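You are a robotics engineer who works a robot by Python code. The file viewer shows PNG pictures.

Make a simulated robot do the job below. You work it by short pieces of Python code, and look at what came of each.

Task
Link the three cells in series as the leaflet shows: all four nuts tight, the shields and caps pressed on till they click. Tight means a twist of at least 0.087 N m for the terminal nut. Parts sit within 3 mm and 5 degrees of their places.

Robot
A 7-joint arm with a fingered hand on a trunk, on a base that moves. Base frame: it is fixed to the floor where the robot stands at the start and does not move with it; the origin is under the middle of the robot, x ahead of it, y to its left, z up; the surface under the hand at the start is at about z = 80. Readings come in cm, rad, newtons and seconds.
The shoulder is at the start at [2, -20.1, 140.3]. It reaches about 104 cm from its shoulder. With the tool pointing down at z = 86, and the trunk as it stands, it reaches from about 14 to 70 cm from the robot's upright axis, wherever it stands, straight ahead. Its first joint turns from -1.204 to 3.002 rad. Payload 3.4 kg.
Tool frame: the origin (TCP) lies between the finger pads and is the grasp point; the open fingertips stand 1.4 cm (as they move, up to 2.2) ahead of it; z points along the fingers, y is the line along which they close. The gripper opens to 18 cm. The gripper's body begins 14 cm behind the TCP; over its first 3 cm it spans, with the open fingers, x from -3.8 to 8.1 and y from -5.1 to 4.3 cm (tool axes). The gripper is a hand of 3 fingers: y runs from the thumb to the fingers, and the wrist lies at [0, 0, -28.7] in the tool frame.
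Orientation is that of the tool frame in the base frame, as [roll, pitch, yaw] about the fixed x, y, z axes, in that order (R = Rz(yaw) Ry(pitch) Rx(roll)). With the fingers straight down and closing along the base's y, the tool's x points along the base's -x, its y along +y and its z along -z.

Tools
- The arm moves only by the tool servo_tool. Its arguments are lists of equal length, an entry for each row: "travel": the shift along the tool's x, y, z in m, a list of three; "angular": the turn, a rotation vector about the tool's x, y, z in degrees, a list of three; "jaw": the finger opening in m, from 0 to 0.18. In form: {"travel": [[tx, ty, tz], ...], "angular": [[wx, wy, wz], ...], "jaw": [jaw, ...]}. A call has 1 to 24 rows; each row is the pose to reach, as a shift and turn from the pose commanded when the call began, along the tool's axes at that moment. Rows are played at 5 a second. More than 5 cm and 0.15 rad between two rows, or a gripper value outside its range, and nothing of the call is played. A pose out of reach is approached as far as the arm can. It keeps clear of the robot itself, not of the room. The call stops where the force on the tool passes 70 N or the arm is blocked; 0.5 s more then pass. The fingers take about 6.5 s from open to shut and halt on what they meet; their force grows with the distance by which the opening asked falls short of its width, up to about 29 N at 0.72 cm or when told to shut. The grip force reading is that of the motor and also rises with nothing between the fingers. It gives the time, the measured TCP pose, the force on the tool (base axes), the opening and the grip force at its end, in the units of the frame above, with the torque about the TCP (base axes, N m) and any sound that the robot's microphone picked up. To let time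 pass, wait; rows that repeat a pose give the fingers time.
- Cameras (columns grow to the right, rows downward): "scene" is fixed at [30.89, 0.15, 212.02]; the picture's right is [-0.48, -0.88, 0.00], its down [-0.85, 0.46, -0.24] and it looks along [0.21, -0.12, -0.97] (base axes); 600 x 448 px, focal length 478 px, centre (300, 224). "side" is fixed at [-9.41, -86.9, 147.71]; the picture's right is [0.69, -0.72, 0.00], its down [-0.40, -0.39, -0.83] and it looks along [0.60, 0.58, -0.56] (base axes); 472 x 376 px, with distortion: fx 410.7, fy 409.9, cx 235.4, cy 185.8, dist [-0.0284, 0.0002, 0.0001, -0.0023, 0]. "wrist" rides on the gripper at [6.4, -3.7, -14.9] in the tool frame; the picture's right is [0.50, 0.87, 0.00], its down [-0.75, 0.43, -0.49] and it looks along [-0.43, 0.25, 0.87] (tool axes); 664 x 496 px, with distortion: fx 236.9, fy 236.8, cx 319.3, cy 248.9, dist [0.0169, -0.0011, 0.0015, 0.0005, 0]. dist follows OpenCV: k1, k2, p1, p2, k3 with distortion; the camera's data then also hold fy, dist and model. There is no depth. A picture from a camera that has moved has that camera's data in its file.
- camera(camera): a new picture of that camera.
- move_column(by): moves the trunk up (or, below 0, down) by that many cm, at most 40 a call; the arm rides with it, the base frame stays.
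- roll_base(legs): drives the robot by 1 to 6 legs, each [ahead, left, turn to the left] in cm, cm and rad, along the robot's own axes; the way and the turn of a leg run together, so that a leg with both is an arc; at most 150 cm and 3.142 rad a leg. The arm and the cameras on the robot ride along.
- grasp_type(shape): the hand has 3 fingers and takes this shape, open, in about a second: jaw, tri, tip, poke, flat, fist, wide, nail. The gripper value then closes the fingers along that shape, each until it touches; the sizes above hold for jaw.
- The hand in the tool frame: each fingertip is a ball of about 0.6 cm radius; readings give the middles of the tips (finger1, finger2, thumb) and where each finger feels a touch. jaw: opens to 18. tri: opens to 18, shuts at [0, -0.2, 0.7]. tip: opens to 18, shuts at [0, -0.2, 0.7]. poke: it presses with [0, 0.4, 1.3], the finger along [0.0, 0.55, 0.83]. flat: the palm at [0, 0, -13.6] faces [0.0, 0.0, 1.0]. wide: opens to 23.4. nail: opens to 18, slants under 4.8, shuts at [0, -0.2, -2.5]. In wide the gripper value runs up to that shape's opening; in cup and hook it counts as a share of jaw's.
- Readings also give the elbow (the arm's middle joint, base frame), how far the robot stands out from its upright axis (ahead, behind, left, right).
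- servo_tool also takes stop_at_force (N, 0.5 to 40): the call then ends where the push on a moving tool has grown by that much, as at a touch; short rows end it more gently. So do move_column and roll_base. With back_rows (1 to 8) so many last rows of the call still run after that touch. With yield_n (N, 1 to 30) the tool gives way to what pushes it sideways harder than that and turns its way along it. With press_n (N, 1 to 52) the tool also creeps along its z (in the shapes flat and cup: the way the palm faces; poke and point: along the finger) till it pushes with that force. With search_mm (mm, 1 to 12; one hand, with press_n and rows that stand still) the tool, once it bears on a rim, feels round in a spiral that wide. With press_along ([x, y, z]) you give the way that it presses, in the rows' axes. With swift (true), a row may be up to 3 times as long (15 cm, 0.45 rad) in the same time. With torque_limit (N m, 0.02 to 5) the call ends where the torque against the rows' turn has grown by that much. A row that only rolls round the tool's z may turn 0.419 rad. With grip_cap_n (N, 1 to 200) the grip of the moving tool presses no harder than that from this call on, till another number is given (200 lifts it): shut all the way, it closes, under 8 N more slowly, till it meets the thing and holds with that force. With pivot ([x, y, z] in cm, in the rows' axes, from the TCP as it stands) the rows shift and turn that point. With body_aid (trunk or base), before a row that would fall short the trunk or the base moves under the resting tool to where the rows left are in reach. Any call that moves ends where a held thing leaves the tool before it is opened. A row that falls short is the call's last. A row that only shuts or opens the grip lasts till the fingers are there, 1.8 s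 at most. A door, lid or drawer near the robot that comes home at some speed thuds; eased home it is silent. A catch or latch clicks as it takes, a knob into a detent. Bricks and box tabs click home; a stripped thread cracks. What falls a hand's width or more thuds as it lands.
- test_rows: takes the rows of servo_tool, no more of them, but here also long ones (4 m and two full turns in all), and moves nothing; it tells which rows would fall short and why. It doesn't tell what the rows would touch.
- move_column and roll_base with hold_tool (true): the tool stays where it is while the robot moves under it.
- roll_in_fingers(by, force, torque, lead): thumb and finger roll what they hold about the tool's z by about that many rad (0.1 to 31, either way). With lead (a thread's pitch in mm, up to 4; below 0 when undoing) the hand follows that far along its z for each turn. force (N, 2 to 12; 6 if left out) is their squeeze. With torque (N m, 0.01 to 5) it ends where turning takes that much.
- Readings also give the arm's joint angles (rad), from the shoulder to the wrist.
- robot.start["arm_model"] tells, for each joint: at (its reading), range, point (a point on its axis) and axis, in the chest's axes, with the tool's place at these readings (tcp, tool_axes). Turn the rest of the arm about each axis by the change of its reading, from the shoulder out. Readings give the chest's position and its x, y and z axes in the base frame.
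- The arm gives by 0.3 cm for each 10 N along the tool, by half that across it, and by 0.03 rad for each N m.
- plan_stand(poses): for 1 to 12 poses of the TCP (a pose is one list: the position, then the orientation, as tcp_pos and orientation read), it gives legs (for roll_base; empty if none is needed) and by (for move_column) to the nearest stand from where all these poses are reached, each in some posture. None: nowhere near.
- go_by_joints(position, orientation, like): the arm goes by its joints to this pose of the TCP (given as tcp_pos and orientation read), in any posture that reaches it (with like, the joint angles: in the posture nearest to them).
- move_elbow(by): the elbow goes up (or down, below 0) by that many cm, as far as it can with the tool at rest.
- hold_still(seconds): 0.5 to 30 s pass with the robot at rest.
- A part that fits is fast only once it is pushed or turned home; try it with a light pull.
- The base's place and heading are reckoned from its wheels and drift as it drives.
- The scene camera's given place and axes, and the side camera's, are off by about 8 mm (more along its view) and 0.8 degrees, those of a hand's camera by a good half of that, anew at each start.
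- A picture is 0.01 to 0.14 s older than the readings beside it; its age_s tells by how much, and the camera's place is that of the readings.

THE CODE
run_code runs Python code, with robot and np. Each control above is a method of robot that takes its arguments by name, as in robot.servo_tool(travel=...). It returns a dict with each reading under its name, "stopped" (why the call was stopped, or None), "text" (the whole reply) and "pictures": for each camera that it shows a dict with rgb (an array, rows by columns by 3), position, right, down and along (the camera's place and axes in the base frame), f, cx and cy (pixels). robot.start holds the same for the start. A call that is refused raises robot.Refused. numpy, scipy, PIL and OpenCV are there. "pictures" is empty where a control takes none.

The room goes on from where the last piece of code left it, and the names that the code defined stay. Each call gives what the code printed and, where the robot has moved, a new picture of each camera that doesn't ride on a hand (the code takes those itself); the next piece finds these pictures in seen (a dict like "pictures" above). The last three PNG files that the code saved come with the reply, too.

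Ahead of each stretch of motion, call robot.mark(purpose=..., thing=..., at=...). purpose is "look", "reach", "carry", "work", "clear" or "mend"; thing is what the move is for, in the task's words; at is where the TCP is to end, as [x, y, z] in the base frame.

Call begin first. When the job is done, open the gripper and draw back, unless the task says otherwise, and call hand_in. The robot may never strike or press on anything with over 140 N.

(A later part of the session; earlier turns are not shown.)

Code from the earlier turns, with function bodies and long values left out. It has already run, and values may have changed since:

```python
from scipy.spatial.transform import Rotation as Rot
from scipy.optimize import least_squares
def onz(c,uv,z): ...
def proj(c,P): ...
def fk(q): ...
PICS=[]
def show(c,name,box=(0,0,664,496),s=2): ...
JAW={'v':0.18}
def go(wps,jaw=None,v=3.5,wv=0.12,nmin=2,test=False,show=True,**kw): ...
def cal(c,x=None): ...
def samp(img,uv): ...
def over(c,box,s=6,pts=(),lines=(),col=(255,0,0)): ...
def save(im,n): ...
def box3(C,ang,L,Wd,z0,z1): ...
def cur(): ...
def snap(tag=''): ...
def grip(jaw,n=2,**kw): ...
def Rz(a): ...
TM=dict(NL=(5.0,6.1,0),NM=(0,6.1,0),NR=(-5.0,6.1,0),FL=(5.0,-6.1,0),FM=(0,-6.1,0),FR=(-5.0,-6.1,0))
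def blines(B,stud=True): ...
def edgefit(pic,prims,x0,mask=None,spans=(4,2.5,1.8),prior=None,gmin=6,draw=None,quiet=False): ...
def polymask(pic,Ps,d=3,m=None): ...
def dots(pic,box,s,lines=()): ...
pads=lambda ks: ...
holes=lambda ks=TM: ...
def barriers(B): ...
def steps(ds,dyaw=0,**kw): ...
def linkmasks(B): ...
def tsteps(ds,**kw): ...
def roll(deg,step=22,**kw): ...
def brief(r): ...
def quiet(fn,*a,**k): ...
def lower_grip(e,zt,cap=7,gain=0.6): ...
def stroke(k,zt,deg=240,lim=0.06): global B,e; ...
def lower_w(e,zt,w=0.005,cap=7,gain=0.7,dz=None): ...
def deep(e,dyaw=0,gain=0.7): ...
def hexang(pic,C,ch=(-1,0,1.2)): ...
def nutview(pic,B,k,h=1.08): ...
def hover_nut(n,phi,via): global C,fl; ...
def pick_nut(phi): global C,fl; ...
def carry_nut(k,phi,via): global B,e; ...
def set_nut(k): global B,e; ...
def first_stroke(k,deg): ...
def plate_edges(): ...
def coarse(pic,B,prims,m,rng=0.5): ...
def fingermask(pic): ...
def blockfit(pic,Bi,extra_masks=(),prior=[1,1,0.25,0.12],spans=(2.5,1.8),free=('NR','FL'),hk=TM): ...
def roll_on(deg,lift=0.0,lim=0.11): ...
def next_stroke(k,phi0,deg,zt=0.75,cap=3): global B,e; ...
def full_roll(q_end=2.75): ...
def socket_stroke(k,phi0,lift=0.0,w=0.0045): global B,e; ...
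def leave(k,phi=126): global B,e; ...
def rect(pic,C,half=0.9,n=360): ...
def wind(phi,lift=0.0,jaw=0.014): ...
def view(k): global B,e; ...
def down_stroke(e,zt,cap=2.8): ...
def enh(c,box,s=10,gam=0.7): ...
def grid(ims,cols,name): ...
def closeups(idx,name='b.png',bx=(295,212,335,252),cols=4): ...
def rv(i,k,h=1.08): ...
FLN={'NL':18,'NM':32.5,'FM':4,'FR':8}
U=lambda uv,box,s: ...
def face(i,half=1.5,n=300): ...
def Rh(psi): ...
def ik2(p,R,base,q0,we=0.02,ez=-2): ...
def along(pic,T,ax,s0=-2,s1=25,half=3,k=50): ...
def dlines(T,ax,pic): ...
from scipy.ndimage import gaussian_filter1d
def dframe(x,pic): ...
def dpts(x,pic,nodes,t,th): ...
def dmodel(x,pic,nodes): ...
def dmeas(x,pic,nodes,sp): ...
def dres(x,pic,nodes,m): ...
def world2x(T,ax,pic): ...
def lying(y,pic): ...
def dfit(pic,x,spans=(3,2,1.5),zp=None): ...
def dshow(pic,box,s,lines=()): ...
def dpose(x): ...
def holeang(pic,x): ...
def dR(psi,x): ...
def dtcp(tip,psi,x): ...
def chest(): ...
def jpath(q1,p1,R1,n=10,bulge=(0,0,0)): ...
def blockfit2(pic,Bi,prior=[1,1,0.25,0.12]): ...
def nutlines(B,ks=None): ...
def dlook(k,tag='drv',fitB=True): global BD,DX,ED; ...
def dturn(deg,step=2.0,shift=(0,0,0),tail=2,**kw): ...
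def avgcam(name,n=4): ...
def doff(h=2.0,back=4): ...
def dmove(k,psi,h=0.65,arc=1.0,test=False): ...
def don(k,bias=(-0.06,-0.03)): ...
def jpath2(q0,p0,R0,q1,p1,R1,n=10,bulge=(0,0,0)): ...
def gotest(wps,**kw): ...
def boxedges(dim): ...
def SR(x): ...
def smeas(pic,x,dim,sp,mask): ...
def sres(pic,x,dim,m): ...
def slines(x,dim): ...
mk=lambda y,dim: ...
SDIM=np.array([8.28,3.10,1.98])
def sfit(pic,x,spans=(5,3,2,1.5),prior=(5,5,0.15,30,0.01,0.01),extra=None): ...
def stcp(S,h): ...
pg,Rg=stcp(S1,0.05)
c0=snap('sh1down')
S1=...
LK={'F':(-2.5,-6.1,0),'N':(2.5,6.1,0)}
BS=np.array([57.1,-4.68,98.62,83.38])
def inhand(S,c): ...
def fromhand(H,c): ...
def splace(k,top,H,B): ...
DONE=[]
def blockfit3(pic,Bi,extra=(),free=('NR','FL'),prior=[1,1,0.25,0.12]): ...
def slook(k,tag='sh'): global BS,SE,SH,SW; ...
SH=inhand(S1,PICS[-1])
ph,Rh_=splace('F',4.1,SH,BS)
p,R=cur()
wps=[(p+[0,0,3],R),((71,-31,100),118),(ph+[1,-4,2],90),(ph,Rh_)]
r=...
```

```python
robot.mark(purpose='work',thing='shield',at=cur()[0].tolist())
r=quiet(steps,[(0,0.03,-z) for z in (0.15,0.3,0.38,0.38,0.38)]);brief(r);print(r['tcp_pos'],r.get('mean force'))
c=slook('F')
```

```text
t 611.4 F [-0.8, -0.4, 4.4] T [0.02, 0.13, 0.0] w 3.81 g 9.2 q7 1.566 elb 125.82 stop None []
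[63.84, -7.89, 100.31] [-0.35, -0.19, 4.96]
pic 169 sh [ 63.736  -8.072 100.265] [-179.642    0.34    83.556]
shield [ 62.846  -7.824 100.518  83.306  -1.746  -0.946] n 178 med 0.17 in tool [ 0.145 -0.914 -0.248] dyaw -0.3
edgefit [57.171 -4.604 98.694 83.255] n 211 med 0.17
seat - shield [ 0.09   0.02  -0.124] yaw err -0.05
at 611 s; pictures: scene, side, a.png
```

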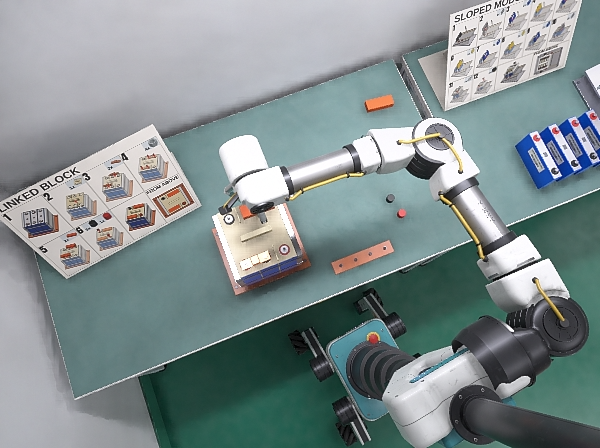

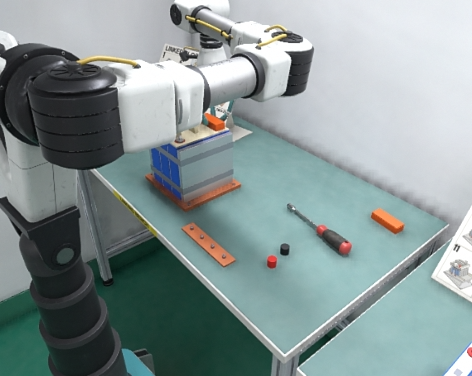

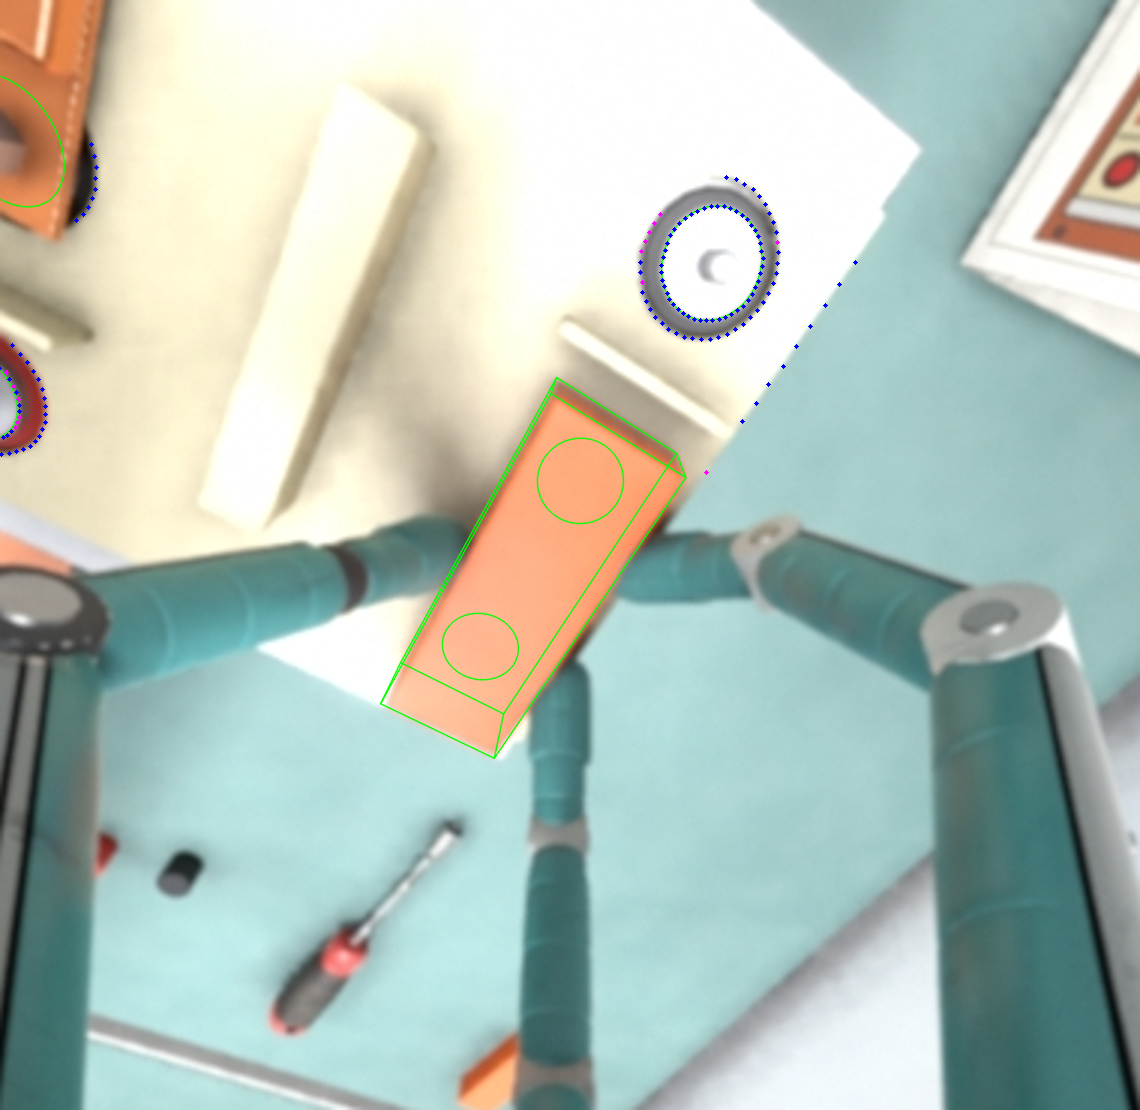

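```python
r=quiet(steps,[(0,0,z) for z in (0.2,0.35,0.43,0.43,0.43,0.43)]);brief(r);print(r['tcp_pos'],r.get('mean force'))
c=slook('F')
# second shield from earlier pictures
S2=np.array([80,-55.5,82.08,77,0,0])
cc=cal(PICS[164]);q=[onz(cc,U(u,(100,0),3),82.1) for u in ((372,770),(372,853),(140,826))];print(q)
d=q[1]-q[2];d/=np.linalg.norm(d);S2=np.r_[(q[0]+q[1])/2-4.14*d,np.degrees(np.arctan2(d[1],d[0])),0,0];S2=sfit(PICS[164],S2)
for i in (131,159,126,130): sfit(PICS[i],S2)
```

```text
t 612.7 F [-0.4, 1.2, -1.2] T [0.03, 0.03, 0.01] w 3.81 g 9.0 q7 1.566 elb 125.99 stop None []
[63.76, -7.89, 100.47] [-0.84, 1.2, -1.42]
pic 170 sh [ 63.771  -8.125 100.381] [-179.621    0.491   83.68 ]
shield [ 62.869  -7.861 100.568  83.435  -1.74   -1.019] n 175 med 0.11 in tool [ 0.161 -0.927 -0.182] dyaw -0.2
edgefit [57.183 -4.657 98.724 83.359] n 213 med 0.11
seat - shield [ 0.084  0.015 -0.144] yaw err -0.08
[array([ 79.096, -52.246,  82.1  ]), array([ 82.055, -53.014,  82.1  ]), array([ 80.568, -59.61 ,  82.1  ])]
shield [ 79.617 -56.724  82.142  76.271  -0.      0.   ] n 196 med 0.1 in tool [-9.891 -8.471  3.061] dyaw -70.0
shield [ 79.736 -56.91   82.198  76.706  -0.001   0.   ] n 289 med 0.11 in tool [  0.586 -18.755  17.891] dyaw 1.2
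shield [ 79.859 -56.97   82.228  76.876  -0.001   0.   ] n 282 med 0.1 in tool [  3.212 -18.598  16.132] dyaw -7.5
shield [ 79.515 -56.722  82.133  87.809  -0.      0.   ] n 31 med 0.22 in tool [-13.981  -6.769  22.174] dyaw -52.5
shield [ 79.839 -56.887  82.193  76.741   0.002   0.   ] n 226 med 0.17 in tool [  0.89  -18.701   4.05 ] dyaw 1.2
at 613 s; pictures: scene, side, a.png
```

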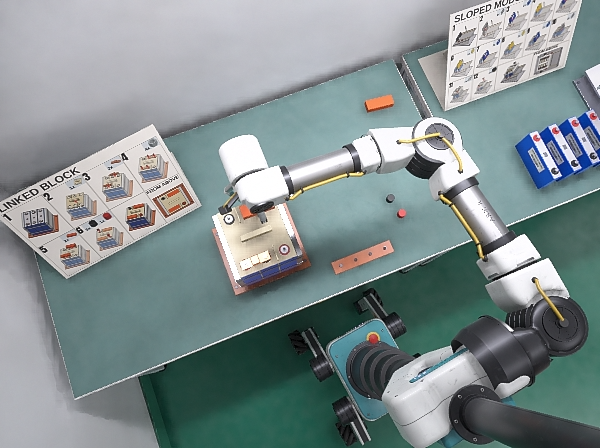

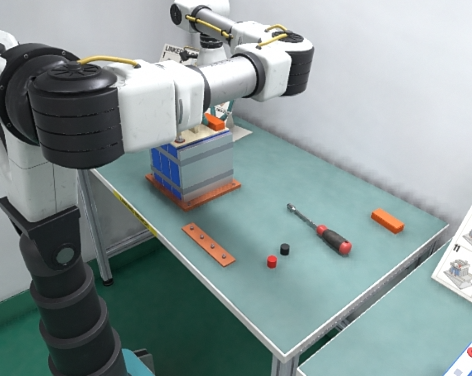

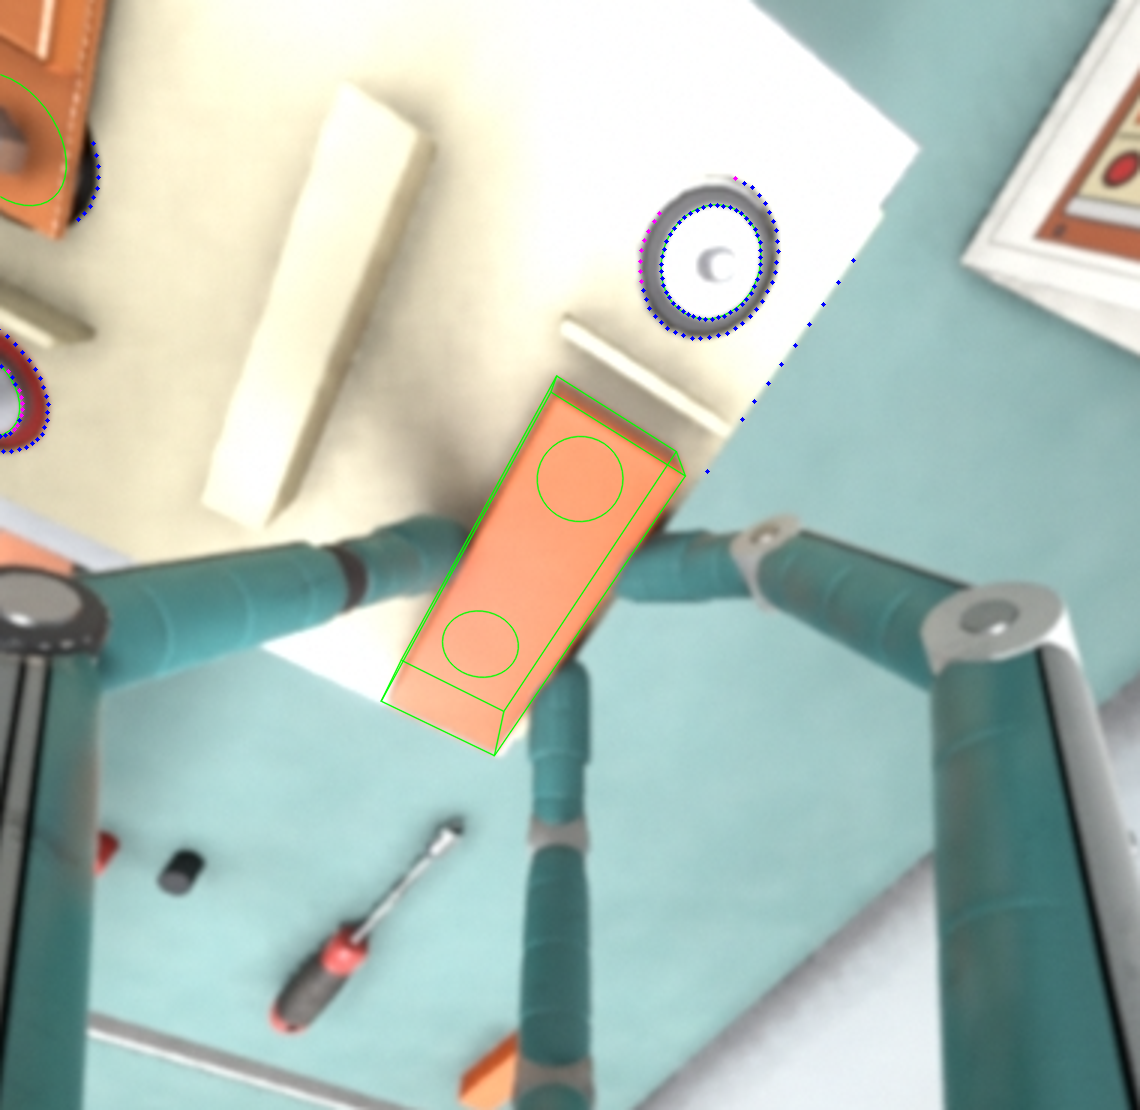

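```python
cc=cal(PICS[126])
for u in ((225,340),(290,500),(700,548),(420,565)): print(onz(cc,U(u,(0,0),2),80.1))
S2=np.array([79.7,-56.8,82.1,76.6,0,0]);pg,Rg=stcp(S2,0.05);print(pg)
p,R=cur();wps=[(p+[0,0,3],R),((68,-22,103),81),(pg+[-1,3,9],Rg),(pg+[0,0,3],Rg)]
gotest(wps)
print([(pg+Rg@np.array([9.5*np.cos(a),9.5*np.sin(a),-9])).round(1) for a in np.radians([30,150,270])])
show(PICS[164],'a.png')
```

```text
[ 68.365 -73.868  80.1  ]
[ 82.487 -76.458  80.1  ]
[ 94.461 -39.391  80.1  ]
[ 91.726 -67.639  80.1  ]
[ 80.478 -56.985  82.15 ]
19 every row is in reach
[array([ 87. , -50.1,  91.1]), array([ 83.2, -66.1,  91.1]), array([ 71.2, -54.8,  91.1])]
at 613 s; pictures: scene, side, a.png
```

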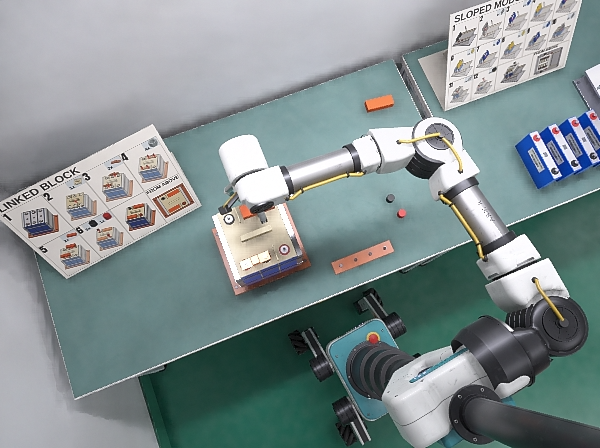

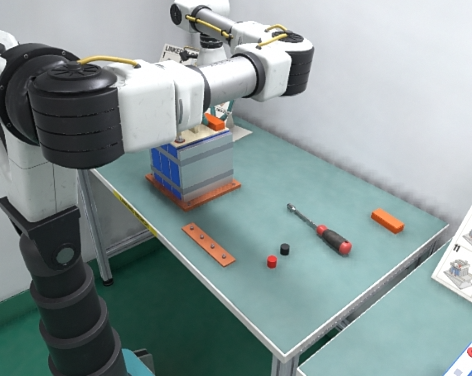

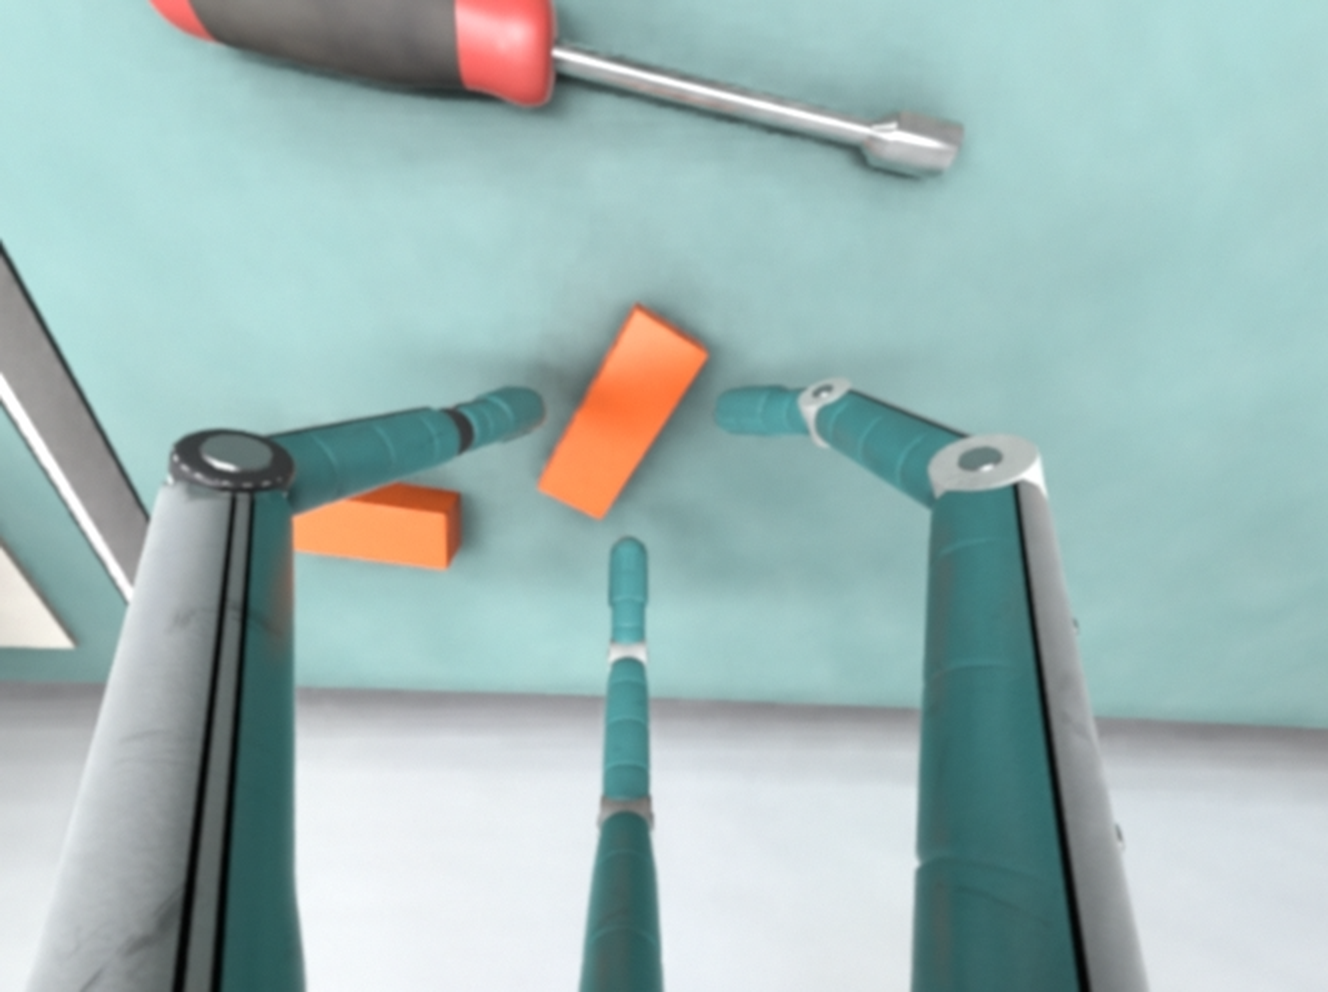

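```python
robot.mark(purpose='clear',thing='shield',at=(p+[0,0,3]).tolist())
JAW['v']=0.052;r=quiet(tsteps,[(0,0,0.08)]*3);brief(r);print(r.get('touch'))
DONE=['F']
if not r.get('touch') or not any(r['touch']):
    robot.mark(purpose='reach',thing='shield',at=pg.tolist())
    r=go(wps,jaw=0.064,show=False);brief(r);print(r['elbow'])
    c=snap('sh2hover');S2=sfit(c,S2);save(dots(c,(100,0,500,330),3,slines(S2,SDIM)),'a.png')
```

```text
t 614.3 F [-0.2, -0.6, 0.1] T [0.01, -0.03, -0.03] w 5.14 g 0.1 q7 1.566 elb 125.99 stop None []
None
t 618.8 F [-0.4, -0.8, 0.2] T [-0.02, 0.04, -0.01] w 6.35 g 0.1 q7 0.593 elb 119.58 stop None []
[43.83, -59.77, 119.58]
pic 171 sh2hover [ 80.616 -57.034  85.143] [179.835  -0.071  76.635]
shield [ 79.78  -56.76   82.157  76.675   0.      0.   ] n 219 med 0.12 in tool [ 0.07  -0.885  2.984] dyaw 0.0
at 619 s; pictures: scene, side, a.png
```

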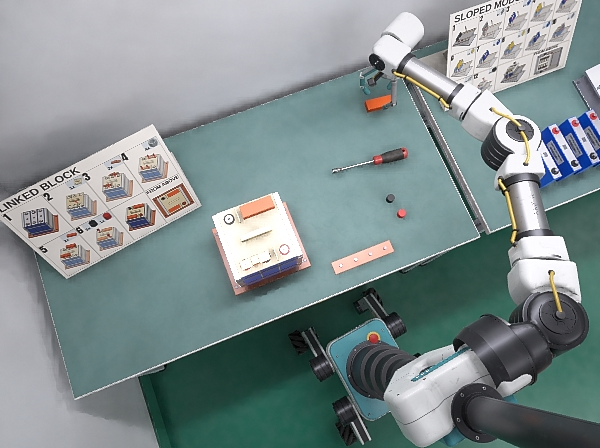

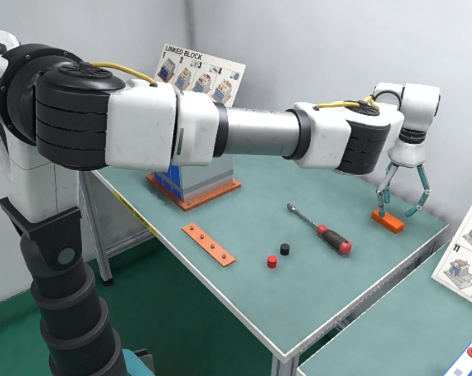

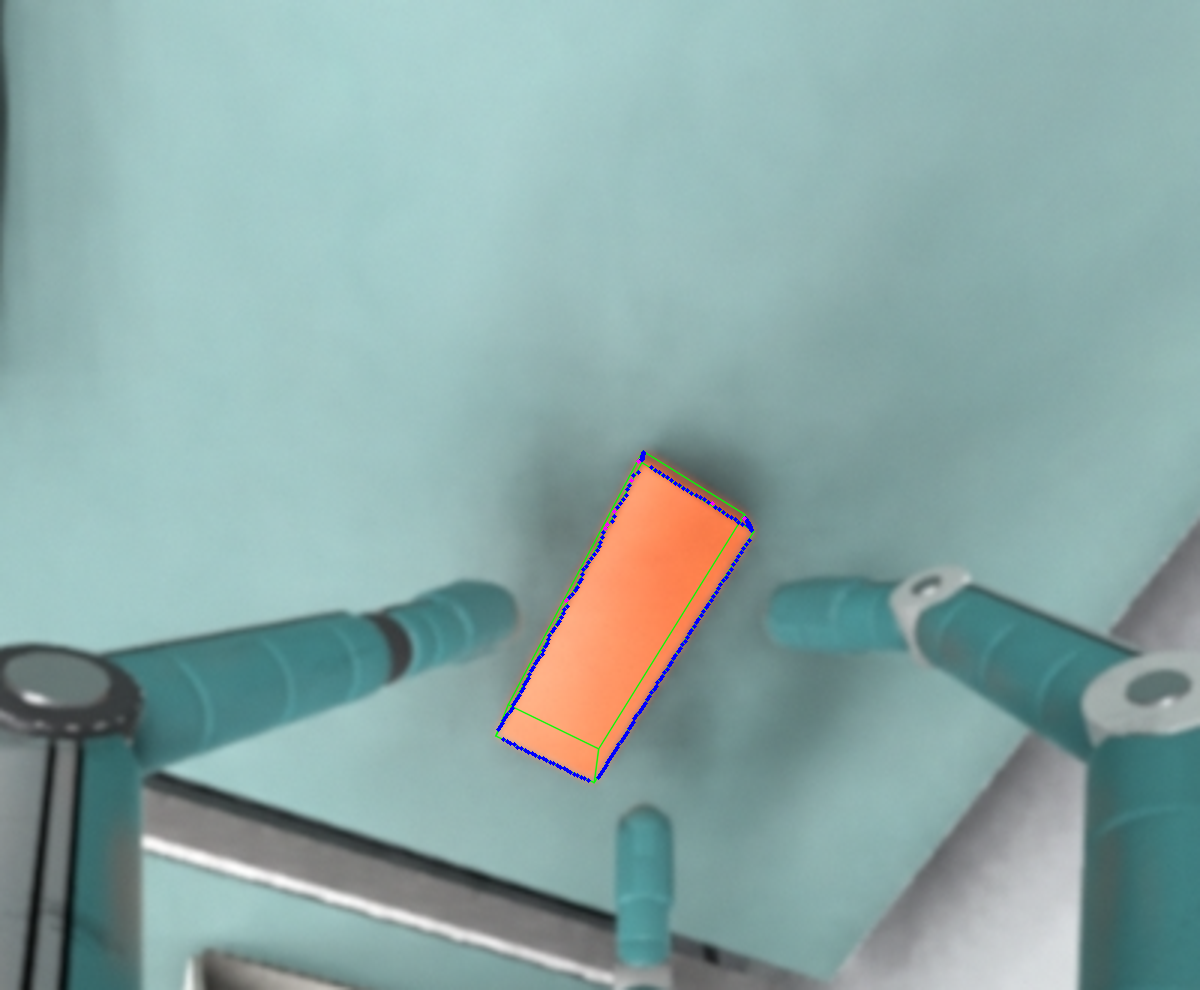

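```python
pg,Rg=stcp(S2,0.05);pg[2]=82.1
r=go([(pg,Rg)],v=1.0,show=False,stop_at_force=5);brief(r)
if not r['stopped']:
    r=quiet(grip,0.0,3,grip_cap_n=9);brief(r);print(r['fingertips'],r.get('touch'))
    c=snap('sh2grip');S2=sfit(c,S2,(9,6,4,2,1.5));save(dots(c,(220,140,400,320),4,slines(S2,SDIM)),'b.png')
    if r.get('touch') and all(r['touch']) and 3<r['gripper_width']<4.3 and np.median(np.abs(edgefit.r))<0.3:
        SH=inhand(S2,c);BS=np.array([57.15,-4.6,98.65,83.35]);ph,Rh_=splace('N',4.1,SH,BS);p,R=cur()
        robot.mark(purpose='carry',thing='shield',at=splace('N',1.8,SH,BS)[0].tolist())
        wps=[(p+[0,0,3],R),((66,-33,100.5),80),(ph+[2,-5,2],Rh_),(ph,Rh_)]
        if gotest(wps):
            r=go(wps,v=3.4,show=False);brief(r);print(r['fingertips'],r['elbow']);c=slook('N')
```

```text
t 621.2 F [0.4, -0.3, -0.4] T [0.01, 0.0, 0.02] w 6.35 g 0.2 q7 0.571 elb 118.25 stop None []
t 624.2 F [1.0, -0.1, -0.5] T [0.01, -0.01, 0.02] w 3.54 g 8.8 q7 0.571 elb 118.25 stop None []
[[1.3, 0.83, 0.43], [-0.78, 1.03, 0.5], [-0.02, -2.77, 0.63]] [[1.32, 0.48, 0.5], [-0.9, 0.63, 0.6], [-0.01, -2.48, 0.71]]
pic 172 sh2grip [ 80.53  -57.008  82.114] [179.809  -0.167  76.729]
shield [ 79.611 -56.576  82.328  79.044   0.      0.   ] n 187 med 0.13 in tool [ 0.209 -0.993 -0.217] dyaw 2.3
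22 every row is in reach
t 629.9 F [0.0, 0.3, 0.2] T [-0.01, 0.02, -0.02] w 3.59 g 9.4 q7 1.93 elb 126.99 stop None []
[[1.43, 0.88, 0.57], [-0.78, 1.03, 0.5], [-0.06, -2.86, 0.67]] [49.59, -38.07, 126.99]
pic 173 sh [ 52.407  -1.559 102.516] [-179.816   -0.285   80.997]
shield [ 51.43   -1.196 102.756  83.747   0.409  -1.535] n 182 med 0.17 in tool [ 0.207 -1.022 -0.235] dyaw 2.8
edgefit [57.097 -4.49  98.711 83.405] n 66 med 0.11
seat - shield [-0.106 -0.11  -2.344] yaw err -0.34
at 630 s; pictures: scene, side, b.png, a.png
```

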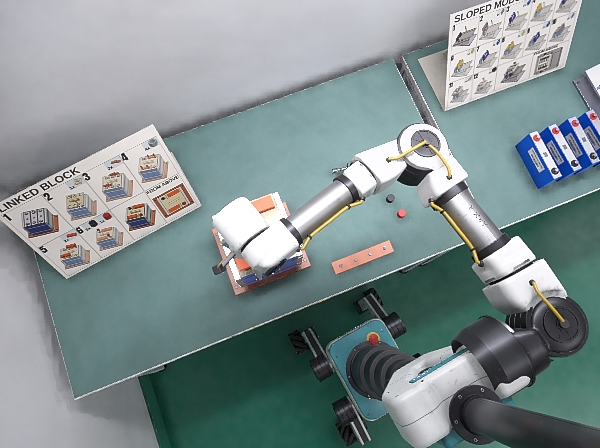

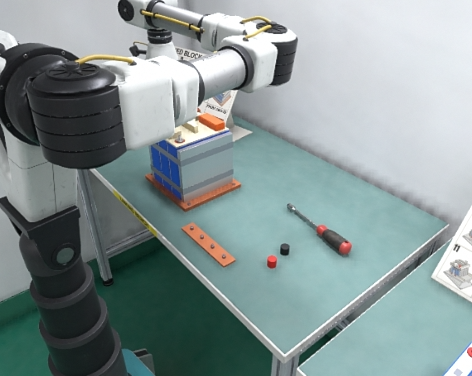

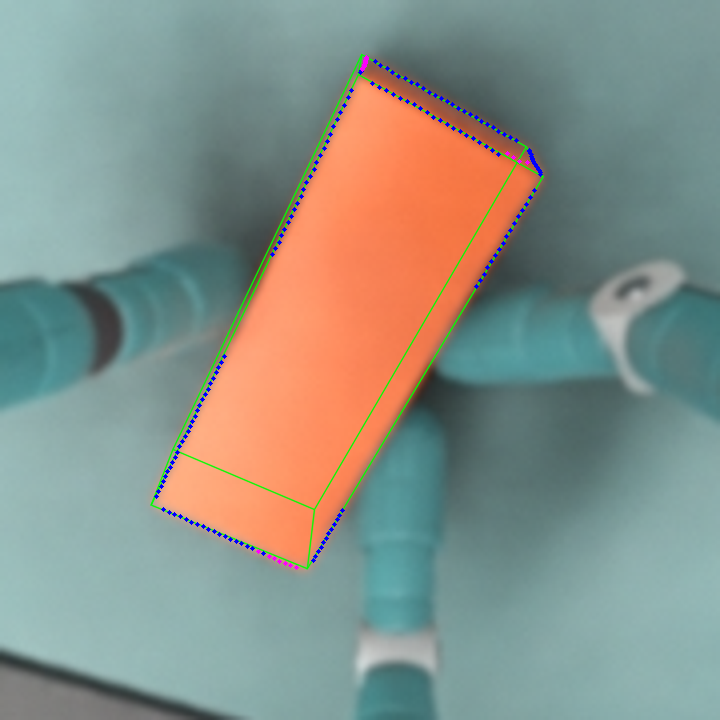

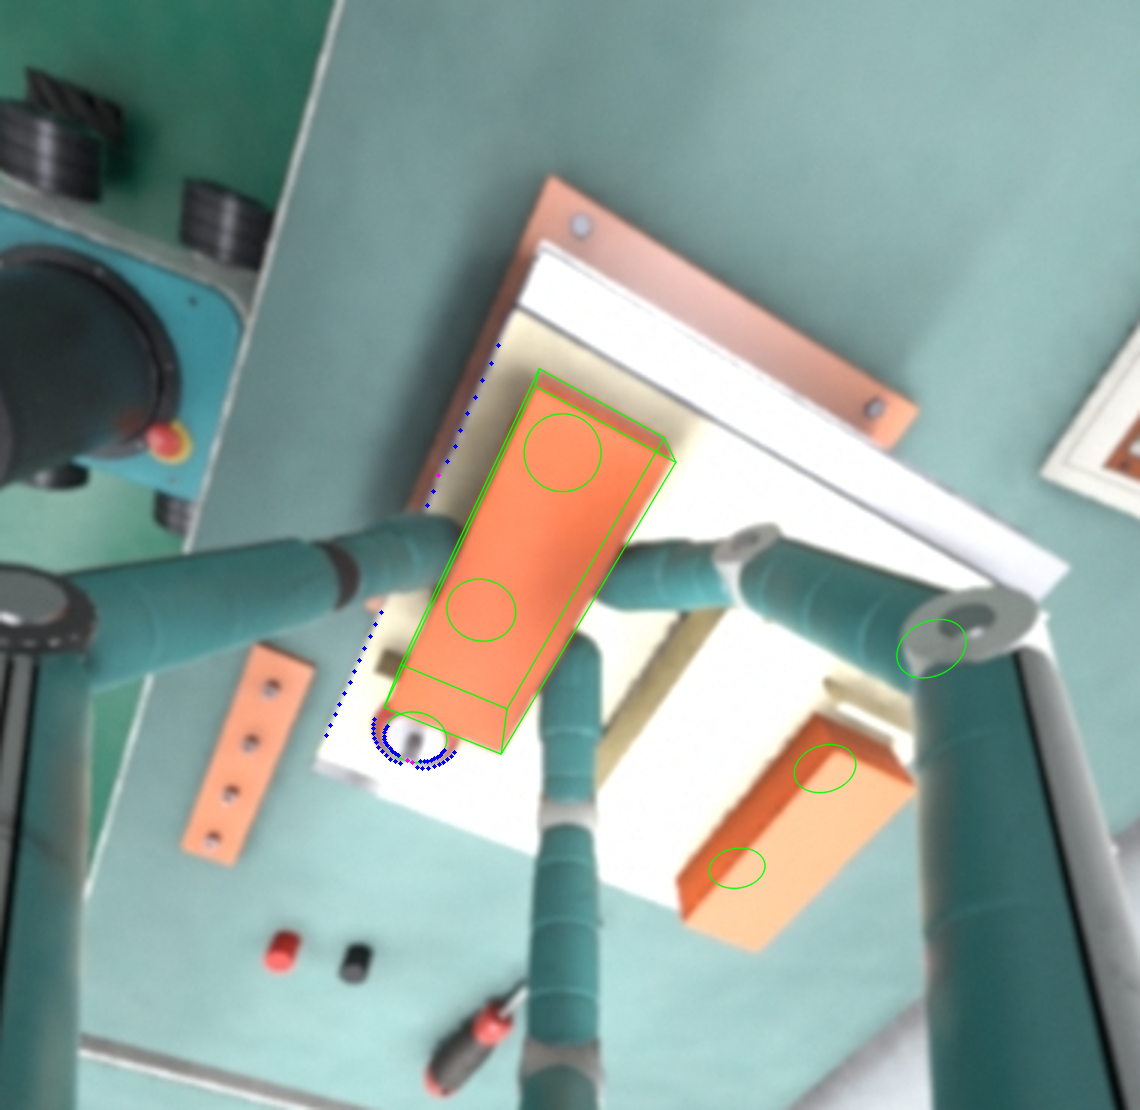

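```python
sf=sfit(PICS[-1],np.r_[BS[:3]+Rz(BS[3])@LK['F']+[0,0,1.75],BS[3],0,0],prior=(2,2,0.3,10,1,1));print('far shield in block frame',Rz(BS[3]).T@(sf[:3]-BS[:3]))
r=quiet(steps,[(SE[0]-0.02,SE[1],-z) for z in (0.15,0.45,0.8,1.1,1.4,1.65,1.85,2.05,2.2,2.35,2.5,2.62,2.7,2.7)],dyaw=-0.35,stop_at_force=5.5);brief(r);print(r['fingertips'],r.get('touch'))
c=slook('N')
```

```text
shield [ 62.797  -7.662 100.602  83.709   0.434  -0.45 ] n 285 med 0.11 in tool [-4.411 11.223  1.857] dyaw 2.7
far shield in block frame [-2.496 -6.027  1.89 ]
t 633.0 F [-1.4, -0.6, 0.1] T [0.0, 0.04, 0.04] w 3.64 g 8.9 q7 1.934 elb 125.75 stop stopped in row 13: the force on the tool changed by as much as was asked; the commanded pose now lies on the row's line, as far along as the tool got ['heard: snap']
[[1.43, 0.88, 0.57], [-0.84, 0.89, 0.44], [-0.06, -2.86, 0.67]] [[1.29, 0.42, 0.51], [-0.87, 0.5, 0.48], [0.11, -2.64, 0.7]]
pic 174 sh [ 52.403  -1.676 100.268] [-179.561   -0.305   80.494]
shield [ 51.387  -1.307 100.593  83.431   0.606  -1.311] n 184 med 0.2 in tool [ 0.197 -1.065 -0.315] dyaw 2.9
edgefit [57.148 -4.51  98.712 83.379] n 99 med 0.11
seat - shield [-0.01  -0.016 -0.18 ] yaw err -0.05
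at 633 s; pictures: scene, side, a.png
```

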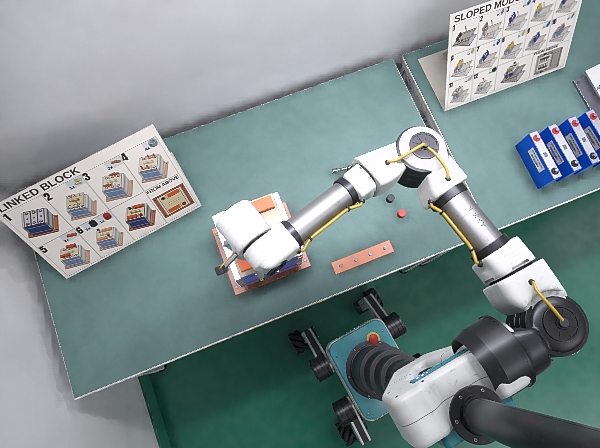

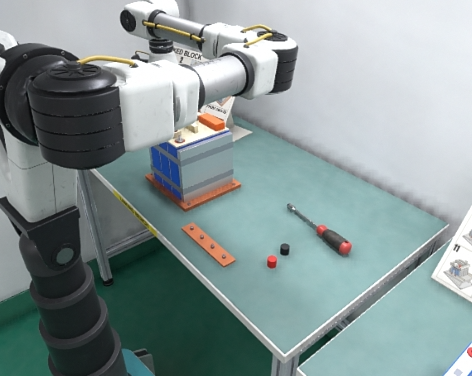

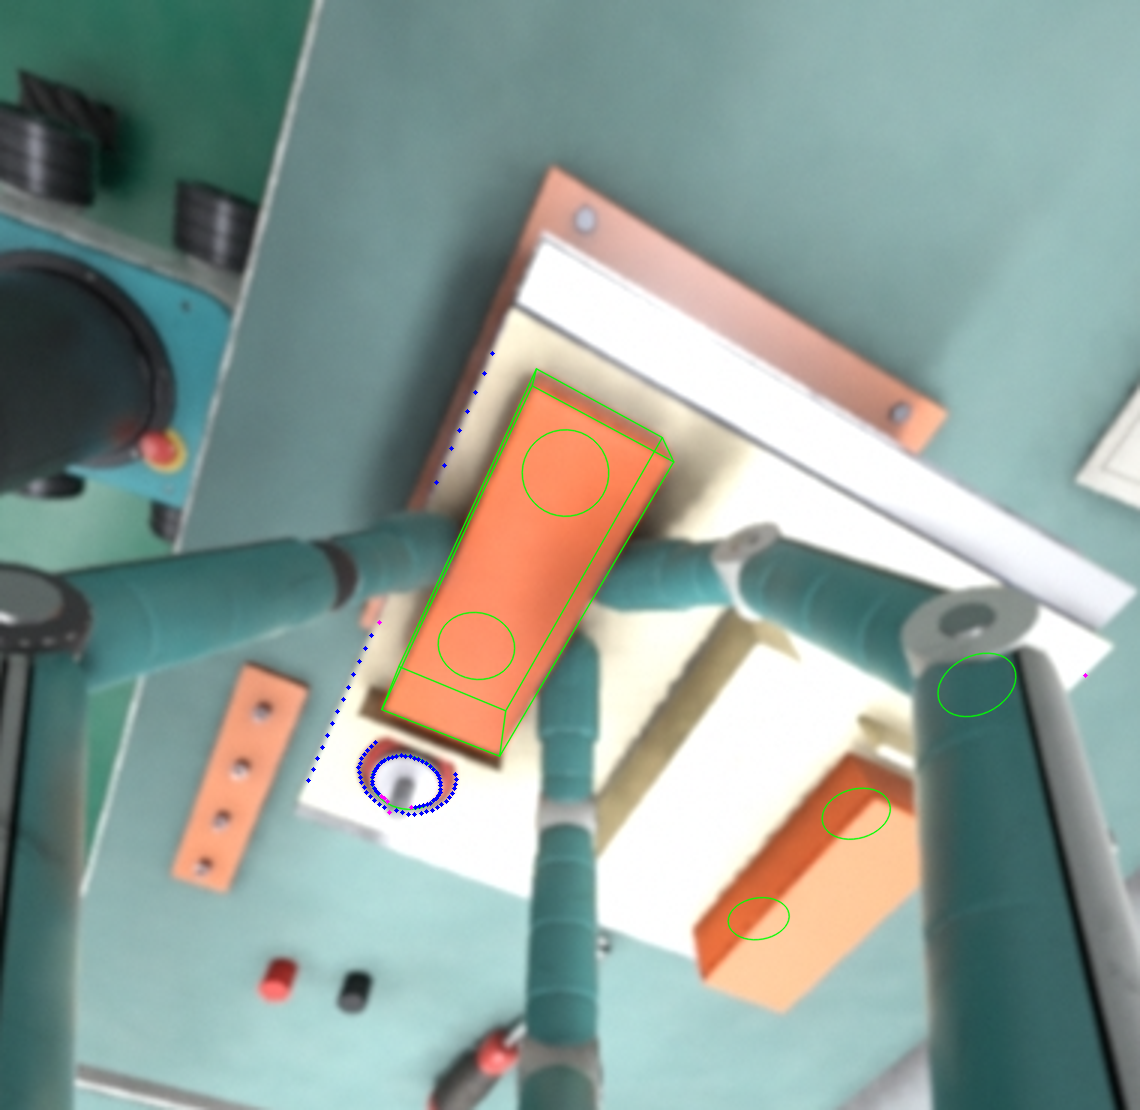

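```python
robot.mark(purpose='work',thing='shield',at=cur()[0].tolist())
r=quiet(steps,[(0,0,z) for z in (0.08,0.15,0.15,0.15,0.15)]);brief(r);print(r['tcp_pos'],r.get('mean force'))
c=slook('N')
def cmodel(pic,x,dim):
    cc=cal(pic);R=SR(np.r_[x[:3],0,x[3:5]]);cam=R.T@(cc['position']-x[:3]);t0=np.arctan2(cam[1],cam[0]);d=np.hypot(*cam[:2]);al=np.arccos(min(1,dim[0]/d));G_=[]
    th=np.radians(np.arange(0,360,6));G_.append((np.c_[np.cos(th),np.sin(th),0*th],np.c_[-np.sin(th),np.cos(th),0*th]))
    if d>3.2:
        th=t0+np.linspace(-al*0.85,al*0.85,20);G_.append((np.c_[np.cos(th),np.sin(th),0*th-1],np.c_[-np.sin(th),np.cos(th),0*th]))
        for sg in (1,-1):
            z=np.linspace(-0.9,-0.1,9);G_.append((np.c_[0*z+np.cos(t0+sg*al),0*z+np.sin(t0+sg*al),z],np.tile([0,0,1.],(9,1))))
    return np.vstack([g[0] for g in G_]),np.vstack([g[1] for g in G_])
cw=lambda P,x,dim:(P*[dim[0],dim[0],dim[1]])@SR(np.r_[x[:3],0,x[3:5]]).T+x[:3]
def cmeas(pic,x,dim,sp,mask):
    cc=cal(pic);P,Tn=cmodel(pic,x,dim);uv=proj(cc,cw(P,x,dim));t=proj(cc,cw(P+0.01*Tn,x,dim))-uv;n=np.c_[t[:,1],-t[:,0]];n/=np.linalg.norm(n,axis=1)[:,None]
    ss=np.arange(-sp-2,sp+2.01,0.1);Q=uv[:,None]+n[:,None]*ss[None,:,None]
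    g=np.sqrt(sum(gaussian_filter1d(samp(pic['rgb'][...,k].astype(float),Q),6,axis=1,order=1)**2 for k in range(3)))[:,20:-20]*10;s2=ss[20:-20];k=g.argmax(1)
    E=uv+n*s2[k][:,None];ok=(g.max(1)>4)&(k>0)&(k<len(s2)-1)
    if mask is not None: ok&=samp(mask.astype(float),E)<0.01
    return np.c_[P,E,n][ok]
def cfit(pic,x,dim,spans=(5,3,2,1.5),prior=(5,5,0.02,0.01,0.01,0.002,0.002),mask=None):
    y0=np.r_[x,dim];y=y0.copy()
    for sp in spans:
        m=cmeas(pic,y[:5],y[5:],sp,mask)
        s=least_squares(lambda y:np.r_[((proj(cal(pic),cw(m[:,:3],y[:5],y[5:]))-m[:,3:5])*m[:,5:]).sum(1),np.tile((y-y0)/np.array(prior)*0.1,30)],y,loss='cauchy',f_scale=max(0.3,sp/5));y=s.x
    edgefit.E=m[:,3:5];edgefit.r=s.fun[:len(m)]
    print('cap',y,'n',len(m),'med',np.median(np.abs(edgefit.r)).round(2),'in tool',pic['R'].T@(y[:3]-pic['p']));return y[:5]
def clines(x,dim):
    th=np.linspace(0,2*np.pi,40);return [cw(np.c_[np.cos(th),np.sin(th),0*th+z],x,dim) for z in (0,-1)]
CDIM=np.array([1.05,2.0]);ims=[]
for i,x0 in ((127,(52.2,-44.2)),(128,(52.2,-44.2)),(162,(52.2,-44.2)),(159,(52.2,-44.2)),(159,(46.8,-44.6)),(128,(46.8,-44.6)),(162,(46.8,-44.6)),(95,(46.8,-44.4))):
    x=cfit(PICS[i],np.r_[x0,82.15,0,0],CDIM,prior=(5,5,0.02,0.01,0.01,0.3,0.5));u,v=np.round(proj(cal(PICS[i]),x[:3])[0]).astype(int);ims.append(dots(PICS[i],(u-24,v-30,u+21,v+15),8,clines(x,CDIM)))
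grid(ims,4,'b.png')
```

```text
t 634.1 F [-0.9, 1.6, -2.9] T [-0.02, 0.03, -0.02] w 3.63 g 9.4 q7 1.937 elb 125.58 stop None []
[52.38, -1.65, 100.1] [-1.34, 0.74, -1.71]
pic 175 sh [ 52.393  -1.693 100.325] [-179.653   -0.297   80.474]
shield [ 51.377  -1.302 100.623  83.515   0.476  -1.495] n 185 med 0.24 in tool [ 0.219 -1.069 -0.291] dyaw 3.0
edgefit [57.141 -4.494 98.72  83.386] n 98 med 0.15
seat - shield [-0.007 -0.006 -0.203] yaw err -0.13
cap [ 52.187 -44.424  82.15    0.      0.      1.07    1.932] n 94 med 0.09 in tool [-4.197 10.973  3.879]
cap [ 52.306 -44.32   82.15    0.      0.      1.07    1.946] n 94 med 0.11 in tool [-4.06  10.969 -0.174]
cap [ 52.218 -44.355  82.15    0.      0.      1.072   1.935] n 93 med 0.18 in tool [-6.498  9.979 -0.348]
cap [ 52.275 -44.502  82.15   -0.     -0.      1.062   1.908] n 93 med 0.12 in tool [-6.468 10.083 16.08 ]
cap [ 46.911 -45.05   82.15    0.      0.      1.07    1.757] n 96 med 0.09 in tool [-5.393 15.367 16.11 ]
cap [ 46.932 -44.816  82.15    0.      0.      1.041   1.962] n 69 med 0.17 in tool [-2.23  16.046 -0.098]
cap [ 46.813 -44.832  82.15    0.      0.      1.062   1.957] n 95 med 0.19 in tool [-5.513 15.315 -0.306]
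cap [ 46.715 -44.58   82.15    0.      0.      1.069   1.951] n 95 med 0.1 in tool [-9.526  1.568 -0.688]
at 634 s; pictures: scene, side, a.png, b.png
```

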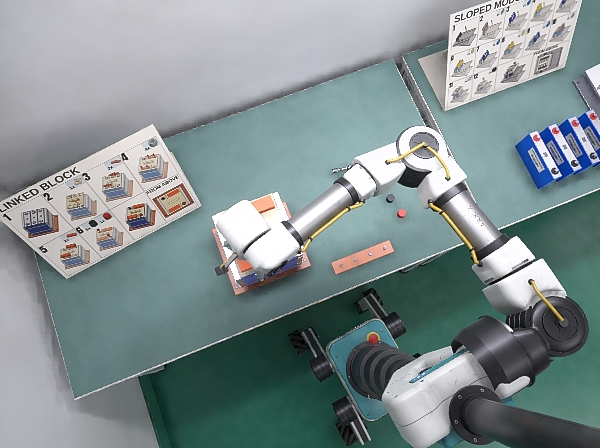

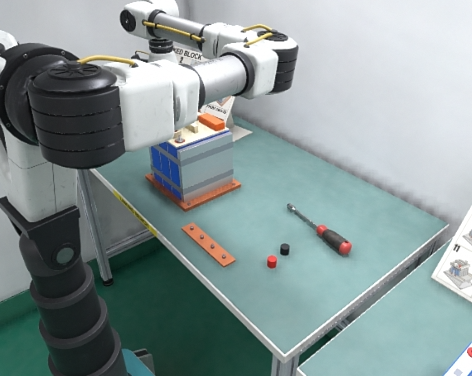

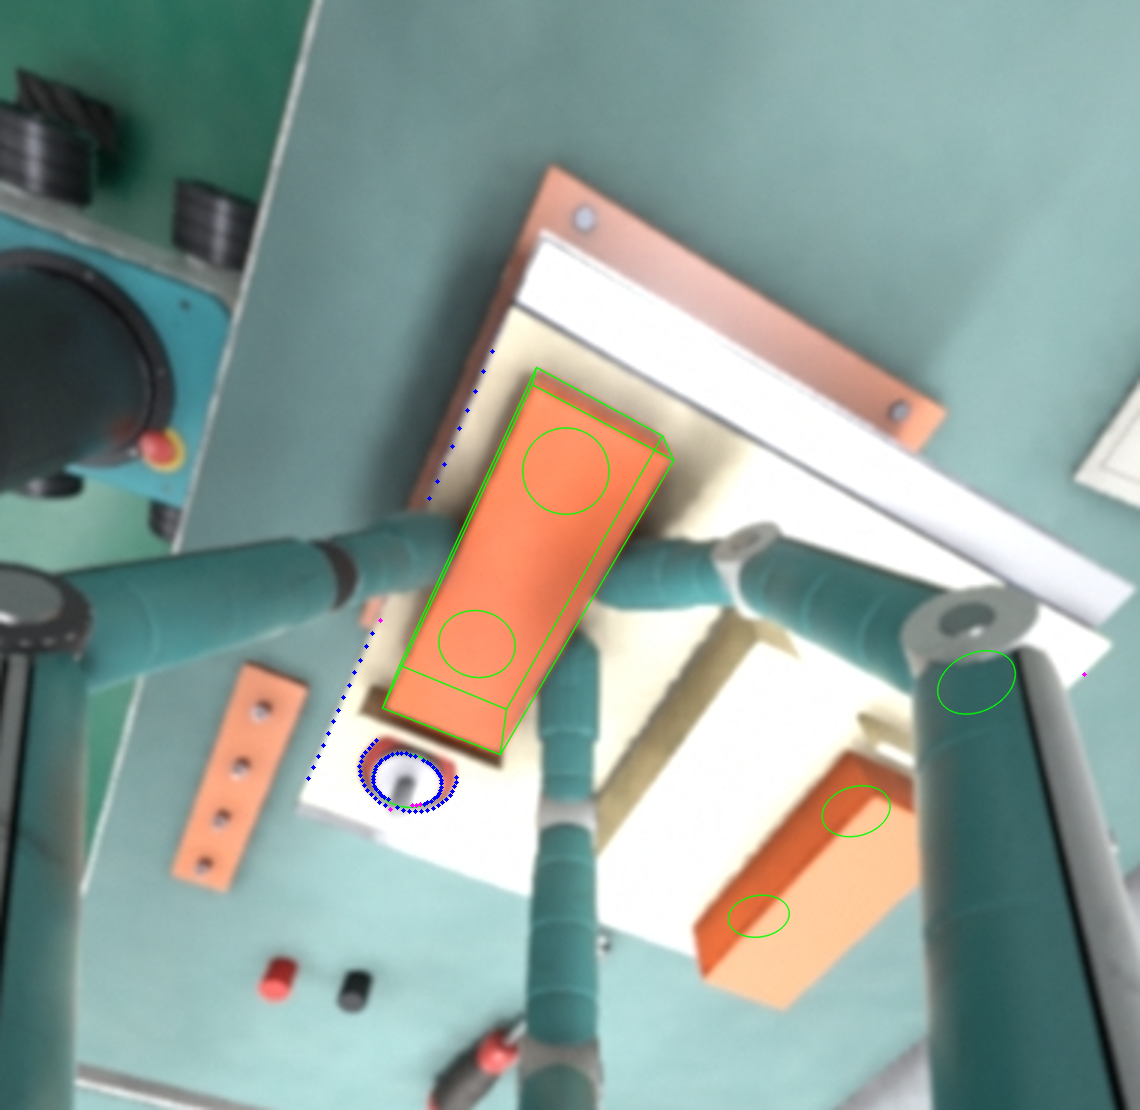

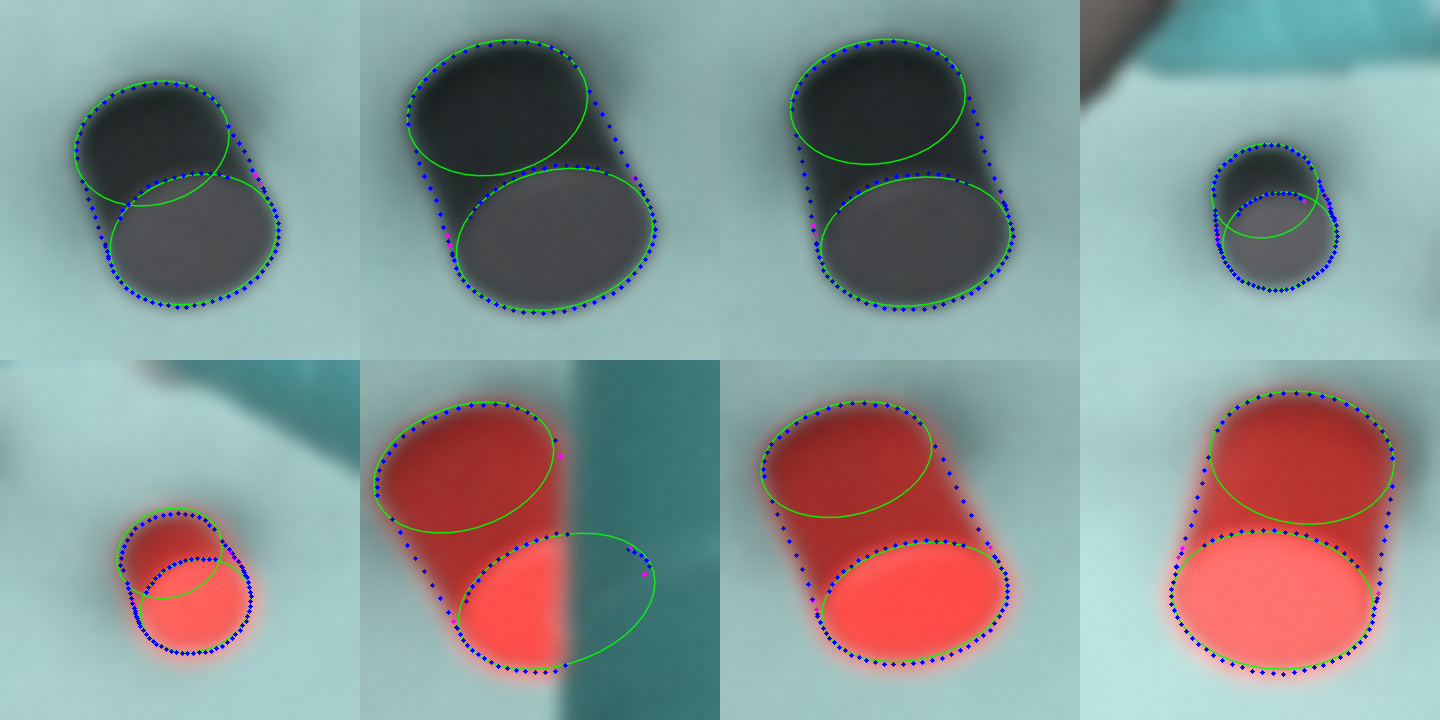

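```python
CDIM=np.array([1.07,1.94]);p,R=cur()
robot.mark(purpose='clear',thing='shield',at=(p+[0,0,3]).tolist())
JAW['v']=0.054;r=quiet(tsteps,[(0,0,0.08)]*3);brief(r);print(r.get('touch'))
DONE=['F','N'];CK=np.array([52.25,-44.35,82.12,0,0])
if not r.get('touch') or not any(r['touch']):
    r=quiet(steps,[(0,0,z) for z in (0.6,1.6,2.8)]);brief(r)
    robot.mark(purpose='reach',thing='black cap',at=[CK[0],CK[1],82.15])
    wps=[(p+[0,-4,4.5],85),((52.3,-23,102),100),((CK[0],CK[1]+1,90),113),((CK[0],CK[1],85),113)]
    if gotest(wps):
        r=go(wps,jaw=0.037,show=False);brief(r);print(r['elbow'])
        c=snap('caphover');CK=cfit(c,CK,CDIM,mask=fingermask(c));save(dots(c,(240,160,400,300),6,clines(CK,CDIM)),'a.png')
```

```text
t 635.7 F [0.6, 1.5, -0.6] T [-0.03, 0.02, 0.0] w 5.52 g 0.0 q7 1.937 elb 125.53 stop None []
None
t 636.8 F [-0.1, -0.1, -0.3] T [0.01, 0.01, 0.04] w 5.56 g 0.0 q7 1.941 elb 126.91 stop None []
16 every row is in reach
t 640.5 F [-0.4, 0.6, -0.5] T [-0.03, 0.0, 0.0] w 3.73 g 0.1 q7 0.799 elb 119.48 stop None []
[30.62, -73.19, 119.48]
pic 176 caphover [ 52.596 -44.601  85.368] [179.959   0.317 113.346]
cap [ 52.228 -44.302  82.124   0.      0.      1.071   1.94 ] n 97 med 0.48 in tool [ 0.438 -0.222  3.242]
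at 640 s; pictures: scene, side, a.png
```

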